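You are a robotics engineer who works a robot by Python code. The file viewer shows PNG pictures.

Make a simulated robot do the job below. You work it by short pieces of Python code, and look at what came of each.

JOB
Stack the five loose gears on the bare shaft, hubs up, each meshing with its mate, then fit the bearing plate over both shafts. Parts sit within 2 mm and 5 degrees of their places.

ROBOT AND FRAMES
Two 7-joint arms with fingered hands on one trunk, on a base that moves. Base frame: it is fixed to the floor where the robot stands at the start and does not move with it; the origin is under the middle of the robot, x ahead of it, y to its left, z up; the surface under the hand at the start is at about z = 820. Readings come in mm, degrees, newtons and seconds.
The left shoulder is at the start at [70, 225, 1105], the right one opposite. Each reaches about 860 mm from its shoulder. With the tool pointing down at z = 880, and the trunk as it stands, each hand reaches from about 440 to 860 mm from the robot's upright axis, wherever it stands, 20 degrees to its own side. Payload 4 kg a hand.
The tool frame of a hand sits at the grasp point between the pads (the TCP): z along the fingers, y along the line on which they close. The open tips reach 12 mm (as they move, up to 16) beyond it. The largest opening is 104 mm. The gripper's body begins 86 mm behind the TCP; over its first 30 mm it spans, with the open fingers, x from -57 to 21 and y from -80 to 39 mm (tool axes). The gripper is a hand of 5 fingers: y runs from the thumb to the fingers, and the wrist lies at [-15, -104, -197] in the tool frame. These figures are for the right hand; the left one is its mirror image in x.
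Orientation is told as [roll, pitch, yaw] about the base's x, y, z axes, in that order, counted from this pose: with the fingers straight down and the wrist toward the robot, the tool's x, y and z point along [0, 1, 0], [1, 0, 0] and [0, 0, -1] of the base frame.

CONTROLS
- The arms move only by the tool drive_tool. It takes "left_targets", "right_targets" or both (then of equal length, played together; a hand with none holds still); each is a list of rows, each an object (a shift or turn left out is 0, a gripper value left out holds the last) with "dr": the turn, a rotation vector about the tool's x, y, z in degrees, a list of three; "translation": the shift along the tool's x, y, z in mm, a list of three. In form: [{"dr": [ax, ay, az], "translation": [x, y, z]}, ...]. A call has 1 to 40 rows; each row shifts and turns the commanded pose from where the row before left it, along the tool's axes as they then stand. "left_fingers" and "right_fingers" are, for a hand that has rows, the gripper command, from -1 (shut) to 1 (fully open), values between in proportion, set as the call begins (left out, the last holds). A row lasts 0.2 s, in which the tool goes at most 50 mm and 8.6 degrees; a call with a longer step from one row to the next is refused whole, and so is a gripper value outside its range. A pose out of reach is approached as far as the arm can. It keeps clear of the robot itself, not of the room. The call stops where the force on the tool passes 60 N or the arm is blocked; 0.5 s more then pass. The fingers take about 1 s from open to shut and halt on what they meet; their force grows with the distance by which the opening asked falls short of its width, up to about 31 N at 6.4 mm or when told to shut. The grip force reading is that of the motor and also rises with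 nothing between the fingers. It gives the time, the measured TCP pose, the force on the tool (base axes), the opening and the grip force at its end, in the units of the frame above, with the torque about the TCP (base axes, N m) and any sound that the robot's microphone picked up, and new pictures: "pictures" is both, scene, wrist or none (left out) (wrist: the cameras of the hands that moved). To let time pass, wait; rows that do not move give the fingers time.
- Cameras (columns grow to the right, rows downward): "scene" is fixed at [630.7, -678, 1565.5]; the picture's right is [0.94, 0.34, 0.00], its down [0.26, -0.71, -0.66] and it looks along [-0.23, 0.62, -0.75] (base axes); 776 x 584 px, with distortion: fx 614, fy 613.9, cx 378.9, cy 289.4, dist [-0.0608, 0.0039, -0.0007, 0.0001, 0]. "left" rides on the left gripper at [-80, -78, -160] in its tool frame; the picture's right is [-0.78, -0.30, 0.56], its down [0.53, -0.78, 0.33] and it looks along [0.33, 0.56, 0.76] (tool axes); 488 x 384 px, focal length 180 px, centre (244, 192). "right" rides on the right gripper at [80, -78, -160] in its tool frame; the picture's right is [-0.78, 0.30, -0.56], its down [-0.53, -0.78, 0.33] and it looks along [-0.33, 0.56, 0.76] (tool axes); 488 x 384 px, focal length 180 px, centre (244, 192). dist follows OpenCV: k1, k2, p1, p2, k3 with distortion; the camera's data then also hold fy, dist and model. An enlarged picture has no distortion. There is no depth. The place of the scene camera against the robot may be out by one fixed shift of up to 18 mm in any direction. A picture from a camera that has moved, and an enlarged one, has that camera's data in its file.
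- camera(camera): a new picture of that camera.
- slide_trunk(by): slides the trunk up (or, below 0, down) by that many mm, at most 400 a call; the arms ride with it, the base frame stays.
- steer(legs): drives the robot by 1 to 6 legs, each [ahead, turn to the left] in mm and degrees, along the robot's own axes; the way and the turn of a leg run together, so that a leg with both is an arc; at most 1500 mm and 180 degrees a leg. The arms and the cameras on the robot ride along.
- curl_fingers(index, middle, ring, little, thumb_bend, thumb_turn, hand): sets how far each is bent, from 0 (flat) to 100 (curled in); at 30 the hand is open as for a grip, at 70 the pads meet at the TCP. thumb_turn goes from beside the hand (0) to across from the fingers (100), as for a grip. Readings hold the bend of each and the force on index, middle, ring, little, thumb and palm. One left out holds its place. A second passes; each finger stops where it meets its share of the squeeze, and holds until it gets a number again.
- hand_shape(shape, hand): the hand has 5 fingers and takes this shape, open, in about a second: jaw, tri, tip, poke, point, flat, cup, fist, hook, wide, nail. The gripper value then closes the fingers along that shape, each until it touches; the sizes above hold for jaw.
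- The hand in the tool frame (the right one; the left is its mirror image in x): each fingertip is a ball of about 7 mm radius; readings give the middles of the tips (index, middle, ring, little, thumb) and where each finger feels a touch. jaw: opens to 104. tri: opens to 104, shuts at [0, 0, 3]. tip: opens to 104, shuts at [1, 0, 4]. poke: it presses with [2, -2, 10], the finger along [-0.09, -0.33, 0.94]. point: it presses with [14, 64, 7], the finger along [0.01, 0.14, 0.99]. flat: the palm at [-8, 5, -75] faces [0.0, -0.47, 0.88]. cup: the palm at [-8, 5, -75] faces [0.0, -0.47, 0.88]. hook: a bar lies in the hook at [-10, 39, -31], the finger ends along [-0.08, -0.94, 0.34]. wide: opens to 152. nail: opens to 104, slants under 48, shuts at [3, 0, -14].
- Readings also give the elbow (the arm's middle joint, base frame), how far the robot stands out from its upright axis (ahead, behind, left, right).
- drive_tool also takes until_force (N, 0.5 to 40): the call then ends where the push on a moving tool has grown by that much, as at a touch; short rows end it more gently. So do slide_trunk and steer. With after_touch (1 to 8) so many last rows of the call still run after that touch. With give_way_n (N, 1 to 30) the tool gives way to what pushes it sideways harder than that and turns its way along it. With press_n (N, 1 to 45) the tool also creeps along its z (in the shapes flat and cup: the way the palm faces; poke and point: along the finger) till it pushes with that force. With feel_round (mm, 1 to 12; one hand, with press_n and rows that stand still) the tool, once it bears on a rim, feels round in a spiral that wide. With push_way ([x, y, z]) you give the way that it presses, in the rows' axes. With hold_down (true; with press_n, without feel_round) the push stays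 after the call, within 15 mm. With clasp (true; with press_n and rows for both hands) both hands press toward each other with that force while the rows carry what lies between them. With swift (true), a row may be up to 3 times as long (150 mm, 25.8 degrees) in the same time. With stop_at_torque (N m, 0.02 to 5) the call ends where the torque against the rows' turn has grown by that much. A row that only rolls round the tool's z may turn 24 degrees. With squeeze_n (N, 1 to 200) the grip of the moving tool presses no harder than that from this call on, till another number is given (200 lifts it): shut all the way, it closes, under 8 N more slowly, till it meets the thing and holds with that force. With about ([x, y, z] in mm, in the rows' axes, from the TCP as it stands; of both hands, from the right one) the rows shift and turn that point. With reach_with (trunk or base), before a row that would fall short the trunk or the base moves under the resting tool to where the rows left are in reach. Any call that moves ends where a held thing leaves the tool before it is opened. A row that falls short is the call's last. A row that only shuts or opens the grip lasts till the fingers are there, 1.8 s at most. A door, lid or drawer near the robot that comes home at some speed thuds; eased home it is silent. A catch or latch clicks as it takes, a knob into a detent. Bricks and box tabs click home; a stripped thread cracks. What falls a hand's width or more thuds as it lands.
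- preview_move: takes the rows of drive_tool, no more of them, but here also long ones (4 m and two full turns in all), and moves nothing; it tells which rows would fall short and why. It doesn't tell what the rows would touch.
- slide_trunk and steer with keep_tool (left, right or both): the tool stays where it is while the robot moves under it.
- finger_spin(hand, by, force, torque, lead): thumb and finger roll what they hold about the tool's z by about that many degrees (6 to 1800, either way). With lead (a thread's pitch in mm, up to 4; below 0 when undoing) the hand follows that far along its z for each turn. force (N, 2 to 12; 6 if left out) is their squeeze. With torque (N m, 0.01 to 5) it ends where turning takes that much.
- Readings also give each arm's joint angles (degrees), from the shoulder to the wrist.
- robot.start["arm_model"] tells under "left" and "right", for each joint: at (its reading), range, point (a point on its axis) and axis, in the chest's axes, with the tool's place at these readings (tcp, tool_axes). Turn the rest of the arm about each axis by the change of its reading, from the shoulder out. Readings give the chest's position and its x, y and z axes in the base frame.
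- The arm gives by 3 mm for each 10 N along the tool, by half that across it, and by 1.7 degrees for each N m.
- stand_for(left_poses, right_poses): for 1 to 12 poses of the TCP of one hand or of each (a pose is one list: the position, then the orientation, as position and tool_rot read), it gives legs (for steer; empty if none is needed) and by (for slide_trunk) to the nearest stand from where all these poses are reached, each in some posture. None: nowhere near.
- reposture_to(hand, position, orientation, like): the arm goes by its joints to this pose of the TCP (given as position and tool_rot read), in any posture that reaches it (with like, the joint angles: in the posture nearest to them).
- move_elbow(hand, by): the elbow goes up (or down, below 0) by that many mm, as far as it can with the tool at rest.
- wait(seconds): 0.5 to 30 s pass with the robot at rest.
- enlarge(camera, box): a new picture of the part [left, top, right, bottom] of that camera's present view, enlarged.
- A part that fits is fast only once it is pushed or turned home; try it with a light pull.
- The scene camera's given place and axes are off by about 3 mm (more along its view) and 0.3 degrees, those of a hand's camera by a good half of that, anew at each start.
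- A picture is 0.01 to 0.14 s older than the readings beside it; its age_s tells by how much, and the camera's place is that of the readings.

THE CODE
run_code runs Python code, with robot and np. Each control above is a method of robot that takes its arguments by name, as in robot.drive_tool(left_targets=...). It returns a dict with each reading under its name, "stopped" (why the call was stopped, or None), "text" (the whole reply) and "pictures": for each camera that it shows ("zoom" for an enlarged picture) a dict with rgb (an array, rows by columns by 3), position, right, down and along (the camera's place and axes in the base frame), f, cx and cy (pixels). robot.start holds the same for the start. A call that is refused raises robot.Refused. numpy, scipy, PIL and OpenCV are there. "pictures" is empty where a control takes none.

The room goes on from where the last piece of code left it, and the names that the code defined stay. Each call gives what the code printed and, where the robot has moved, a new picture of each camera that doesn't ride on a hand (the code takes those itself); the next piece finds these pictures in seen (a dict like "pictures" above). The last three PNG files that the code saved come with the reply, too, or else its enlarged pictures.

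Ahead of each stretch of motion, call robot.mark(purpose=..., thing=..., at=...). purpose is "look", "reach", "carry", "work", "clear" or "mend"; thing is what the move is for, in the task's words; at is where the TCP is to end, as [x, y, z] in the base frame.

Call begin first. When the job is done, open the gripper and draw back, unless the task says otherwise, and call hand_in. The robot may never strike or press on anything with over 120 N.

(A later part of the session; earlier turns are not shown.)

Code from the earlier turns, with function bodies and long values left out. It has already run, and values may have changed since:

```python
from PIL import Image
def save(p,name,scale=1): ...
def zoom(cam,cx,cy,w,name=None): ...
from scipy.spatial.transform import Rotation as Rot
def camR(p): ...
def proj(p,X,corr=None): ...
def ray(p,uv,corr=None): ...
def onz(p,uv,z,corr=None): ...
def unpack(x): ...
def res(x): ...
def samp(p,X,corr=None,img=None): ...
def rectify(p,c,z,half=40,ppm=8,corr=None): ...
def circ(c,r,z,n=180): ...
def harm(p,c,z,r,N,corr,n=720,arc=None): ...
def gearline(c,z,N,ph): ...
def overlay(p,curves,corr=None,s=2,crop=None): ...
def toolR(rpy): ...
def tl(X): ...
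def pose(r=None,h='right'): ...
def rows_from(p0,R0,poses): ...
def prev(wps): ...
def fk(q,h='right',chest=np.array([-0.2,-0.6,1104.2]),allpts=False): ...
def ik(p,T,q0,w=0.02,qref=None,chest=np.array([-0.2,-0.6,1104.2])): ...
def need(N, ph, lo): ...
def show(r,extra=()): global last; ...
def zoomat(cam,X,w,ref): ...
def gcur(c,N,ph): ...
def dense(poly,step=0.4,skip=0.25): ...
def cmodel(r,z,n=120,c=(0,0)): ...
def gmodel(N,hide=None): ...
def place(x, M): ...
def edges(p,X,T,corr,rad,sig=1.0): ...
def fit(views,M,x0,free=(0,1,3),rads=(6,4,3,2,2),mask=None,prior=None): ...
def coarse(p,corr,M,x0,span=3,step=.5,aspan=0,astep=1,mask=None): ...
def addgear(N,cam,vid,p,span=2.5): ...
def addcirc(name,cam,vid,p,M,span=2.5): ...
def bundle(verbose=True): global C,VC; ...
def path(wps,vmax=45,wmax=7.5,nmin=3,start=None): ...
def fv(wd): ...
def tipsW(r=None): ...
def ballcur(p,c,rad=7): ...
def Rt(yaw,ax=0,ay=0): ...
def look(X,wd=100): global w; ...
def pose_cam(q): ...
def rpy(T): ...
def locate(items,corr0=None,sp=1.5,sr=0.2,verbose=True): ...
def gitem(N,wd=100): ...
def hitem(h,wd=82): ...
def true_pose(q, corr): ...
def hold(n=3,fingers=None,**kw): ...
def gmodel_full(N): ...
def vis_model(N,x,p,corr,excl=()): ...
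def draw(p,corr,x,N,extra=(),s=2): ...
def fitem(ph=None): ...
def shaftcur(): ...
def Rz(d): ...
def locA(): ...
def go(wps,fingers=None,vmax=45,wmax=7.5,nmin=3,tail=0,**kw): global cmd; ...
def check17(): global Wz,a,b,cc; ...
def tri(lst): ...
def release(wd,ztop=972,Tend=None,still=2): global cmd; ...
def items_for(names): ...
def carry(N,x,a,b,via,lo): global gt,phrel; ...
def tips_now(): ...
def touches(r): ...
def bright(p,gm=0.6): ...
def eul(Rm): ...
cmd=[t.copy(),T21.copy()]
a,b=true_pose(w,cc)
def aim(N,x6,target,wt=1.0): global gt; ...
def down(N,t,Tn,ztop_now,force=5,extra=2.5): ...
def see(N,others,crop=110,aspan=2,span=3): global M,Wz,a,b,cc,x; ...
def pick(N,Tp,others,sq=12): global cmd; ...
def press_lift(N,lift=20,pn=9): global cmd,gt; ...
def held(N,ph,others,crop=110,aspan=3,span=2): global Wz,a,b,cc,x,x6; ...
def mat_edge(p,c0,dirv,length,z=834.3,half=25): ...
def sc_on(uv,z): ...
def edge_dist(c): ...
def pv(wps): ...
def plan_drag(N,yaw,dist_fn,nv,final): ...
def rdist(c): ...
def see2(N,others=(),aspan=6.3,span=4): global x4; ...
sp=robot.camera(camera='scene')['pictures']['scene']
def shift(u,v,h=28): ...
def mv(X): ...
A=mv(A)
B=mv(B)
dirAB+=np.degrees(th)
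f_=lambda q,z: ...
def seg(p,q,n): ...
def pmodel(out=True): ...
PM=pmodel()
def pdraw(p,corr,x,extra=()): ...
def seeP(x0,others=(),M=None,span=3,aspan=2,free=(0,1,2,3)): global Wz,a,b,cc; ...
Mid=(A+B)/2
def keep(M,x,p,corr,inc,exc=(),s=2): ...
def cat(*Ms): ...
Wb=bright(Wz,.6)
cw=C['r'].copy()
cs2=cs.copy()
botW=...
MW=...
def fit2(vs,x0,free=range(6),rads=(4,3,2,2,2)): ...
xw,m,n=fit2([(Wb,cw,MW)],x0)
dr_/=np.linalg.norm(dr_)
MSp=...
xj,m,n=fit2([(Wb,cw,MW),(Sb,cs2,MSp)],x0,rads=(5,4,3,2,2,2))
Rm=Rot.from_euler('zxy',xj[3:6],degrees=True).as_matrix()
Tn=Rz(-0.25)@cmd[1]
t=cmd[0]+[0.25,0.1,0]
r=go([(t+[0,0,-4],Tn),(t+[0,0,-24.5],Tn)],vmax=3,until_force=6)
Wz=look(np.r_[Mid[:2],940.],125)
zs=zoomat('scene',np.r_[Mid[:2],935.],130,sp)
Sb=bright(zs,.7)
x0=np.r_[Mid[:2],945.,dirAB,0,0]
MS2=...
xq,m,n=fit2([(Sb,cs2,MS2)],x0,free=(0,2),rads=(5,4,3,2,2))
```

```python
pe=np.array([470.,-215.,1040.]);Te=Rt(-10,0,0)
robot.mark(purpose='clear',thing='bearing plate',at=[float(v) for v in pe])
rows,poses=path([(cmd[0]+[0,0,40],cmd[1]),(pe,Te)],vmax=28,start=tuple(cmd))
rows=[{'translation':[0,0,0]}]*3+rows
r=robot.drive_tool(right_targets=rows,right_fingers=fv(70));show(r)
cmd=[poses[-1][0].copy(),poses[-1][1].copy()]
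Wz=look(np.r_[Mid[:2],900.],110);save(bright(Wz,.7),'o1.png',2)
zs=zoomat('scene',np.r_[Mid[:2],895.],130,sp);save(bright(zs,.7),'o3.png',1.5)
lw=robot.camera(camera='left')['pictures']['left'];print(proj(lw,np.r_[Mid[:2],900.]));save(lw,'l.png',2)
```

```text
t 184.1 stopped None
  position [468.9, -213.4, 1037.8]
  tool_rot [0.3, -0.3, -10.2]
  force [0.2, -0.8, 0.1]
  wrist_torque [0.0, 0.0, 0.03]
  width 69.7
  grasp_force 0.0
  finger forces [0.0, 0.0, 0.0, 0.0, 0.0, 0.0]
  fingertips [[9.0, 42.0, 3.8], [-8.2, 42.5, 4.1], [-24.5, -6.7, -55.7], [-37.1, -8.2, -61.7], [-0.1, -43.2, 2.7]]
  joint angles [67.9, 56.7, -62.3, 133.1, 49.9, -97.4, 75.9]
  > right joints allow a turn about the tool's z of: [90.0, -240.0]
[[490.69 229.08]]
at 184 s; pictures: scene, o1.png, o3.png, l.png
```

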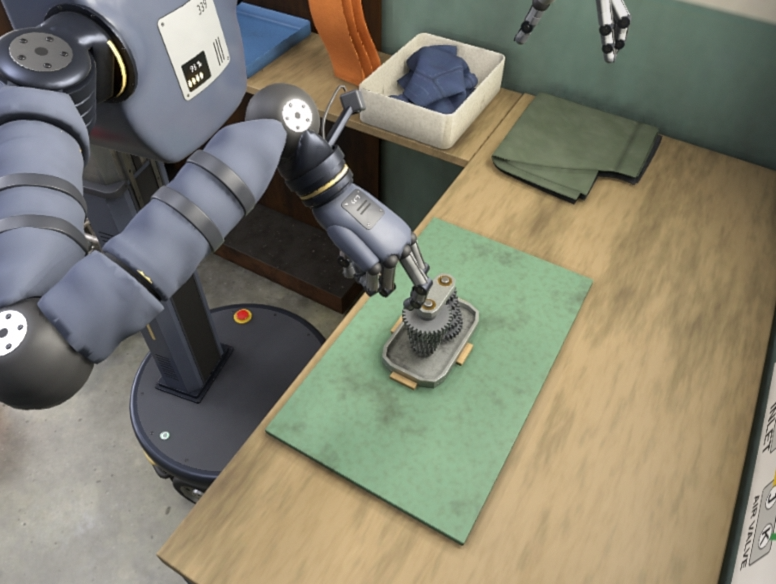

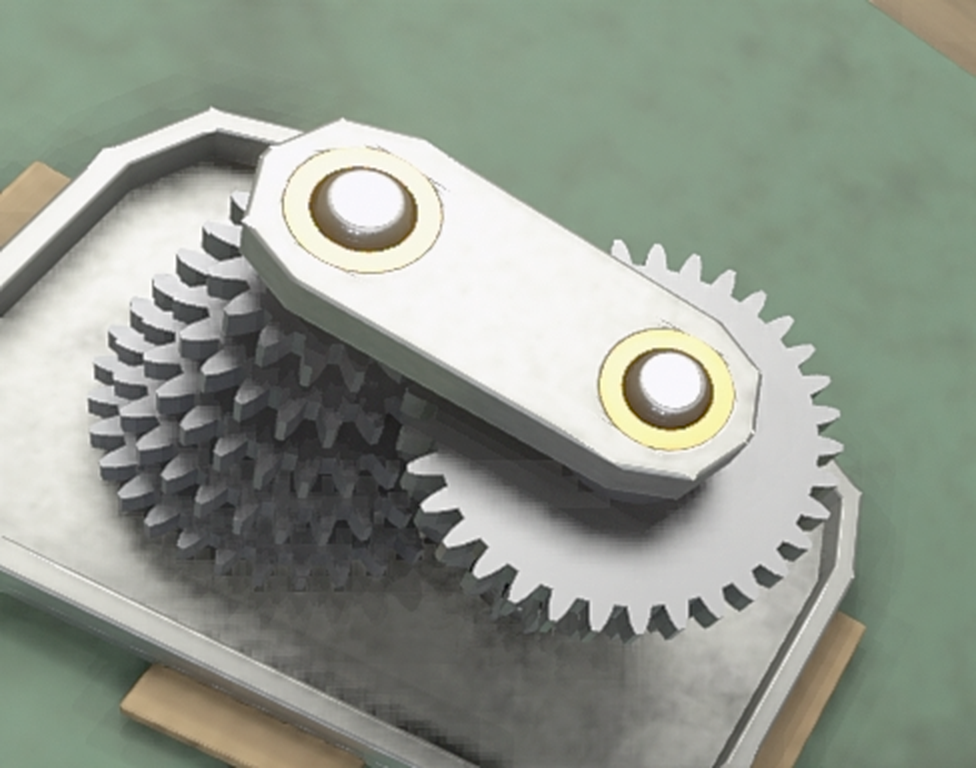

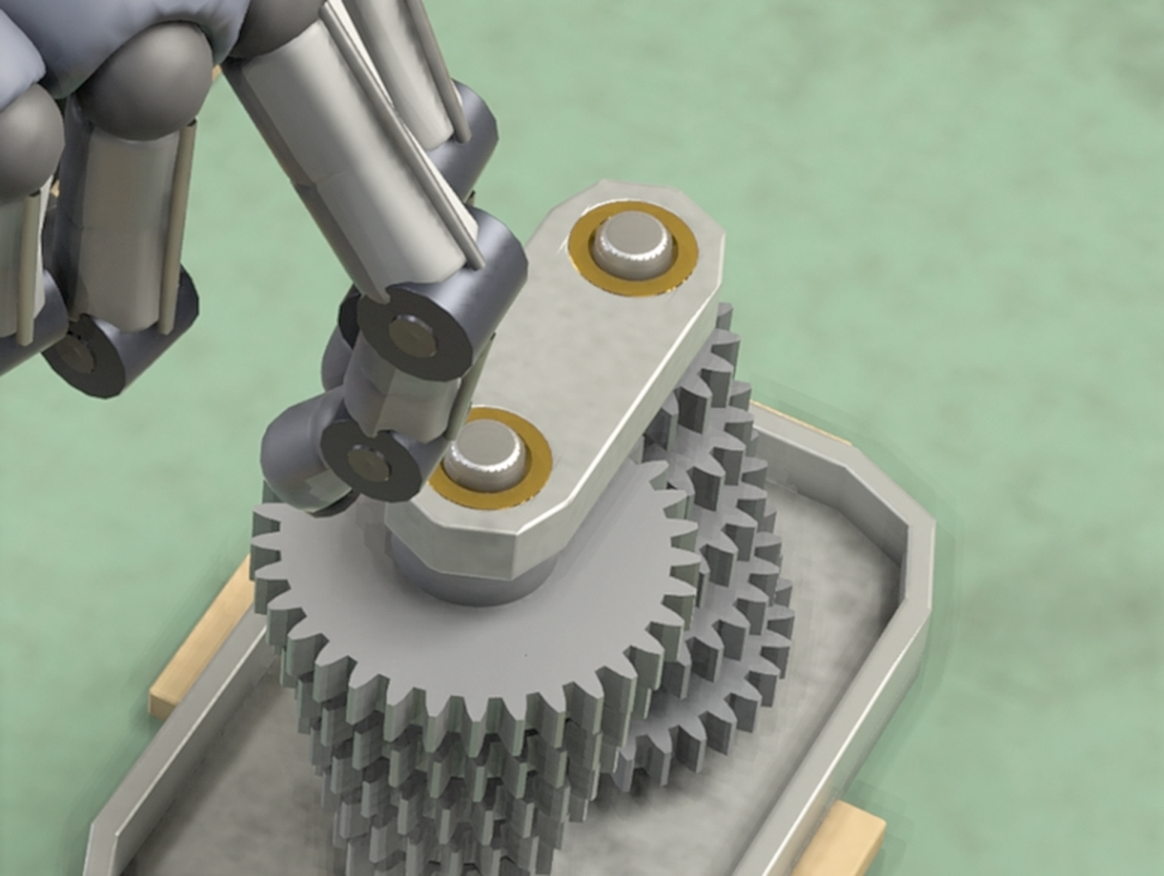

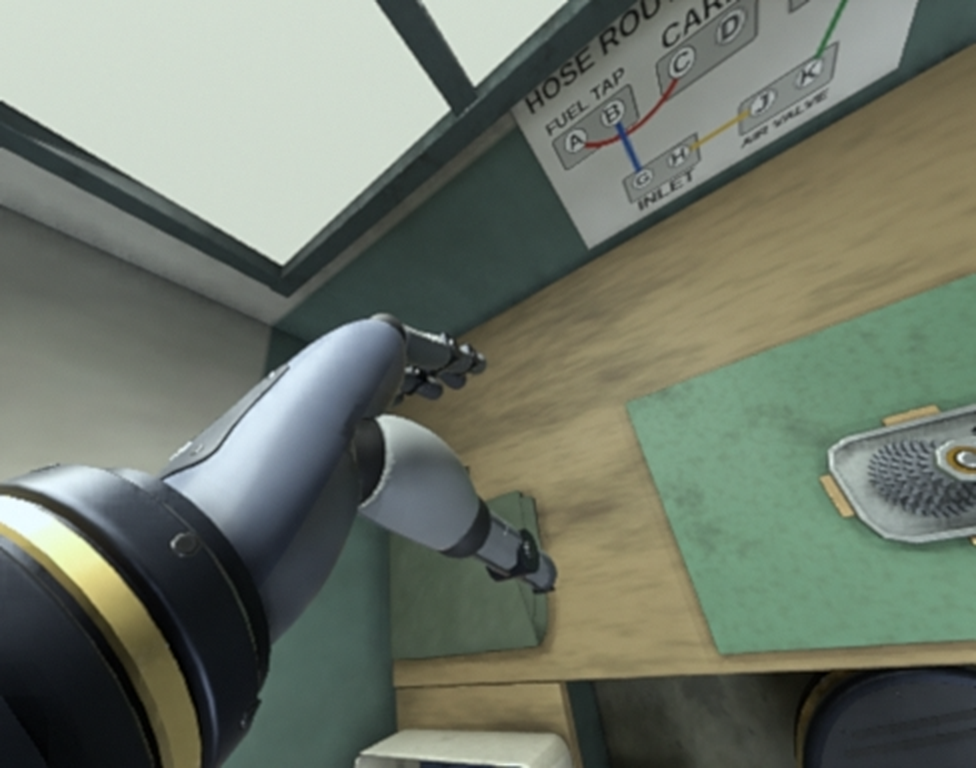

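```python
Sb=bright(zs,.7)
x0=np.r_[Mid[:2],944.5,dirAB,0,0]
hand=[(0,0),(540,0),(535,270),(500,340),(455,470),(420,520),(250,520),(0,420)]
M3=keep(PM,x0,Sb,cs2,[[(0,0),(1164,0),(1164,876),(0,876)]],[hand],s=1.5)
xq,m,n=fit2([(Sb,cs2,M3)],x0,free=(0,2,3,4),rads=(4,3,2,2));print('plate',xq,m,n)
xA=np.r_[A[:2],933.0,80.2,0,0]
M4=keep(vis_model(33,xA,Sb,cs2),xA,Sb,cs2,[[(230,530),(385,530),(400,620),(560,620),(640,480),(720,480),(720,760),(230,760)]],s=1.5)
xg,m,n=fit2([(Sb,cs2,M4)],xA,free=(0,2,3),rads=(4,3,2,2));print('gear 33',xg,m,n)
Image.fromarray(pdraw(Sb,cs2,xq,[circ(A,5,A[2]),circ(B,5,B[2]),gearline(xg,xg[2]-8,33,xg[3])])[180:1168,280:1150]).save('o3.png')
```

```text
plate [ 517.74 -120.44  945.13   79.61    0.25    0.  ] 0.24329442817825758 273
gear 33 [ 512.96 -145.04  933.1    80.33    0.      0.  ] 0.2491402560842086 247
at 184 s; pictures: o3.png
```

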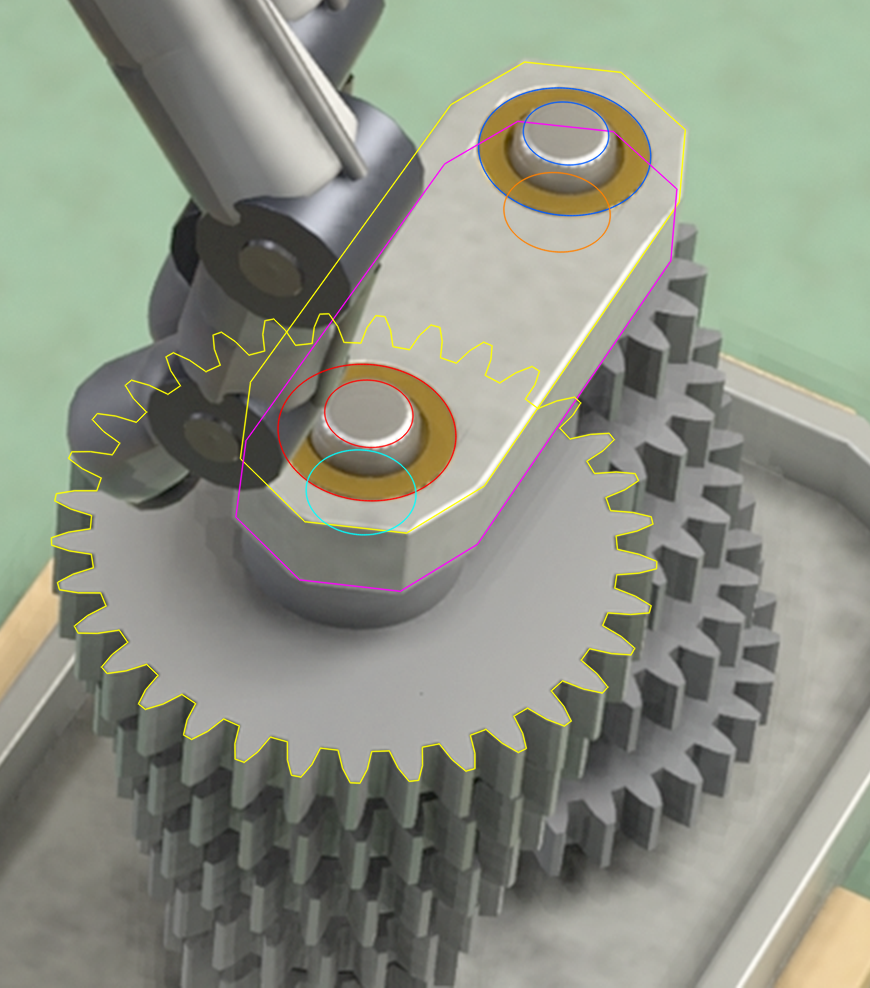

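Request:
hand_in()

```text
Handed in.
```

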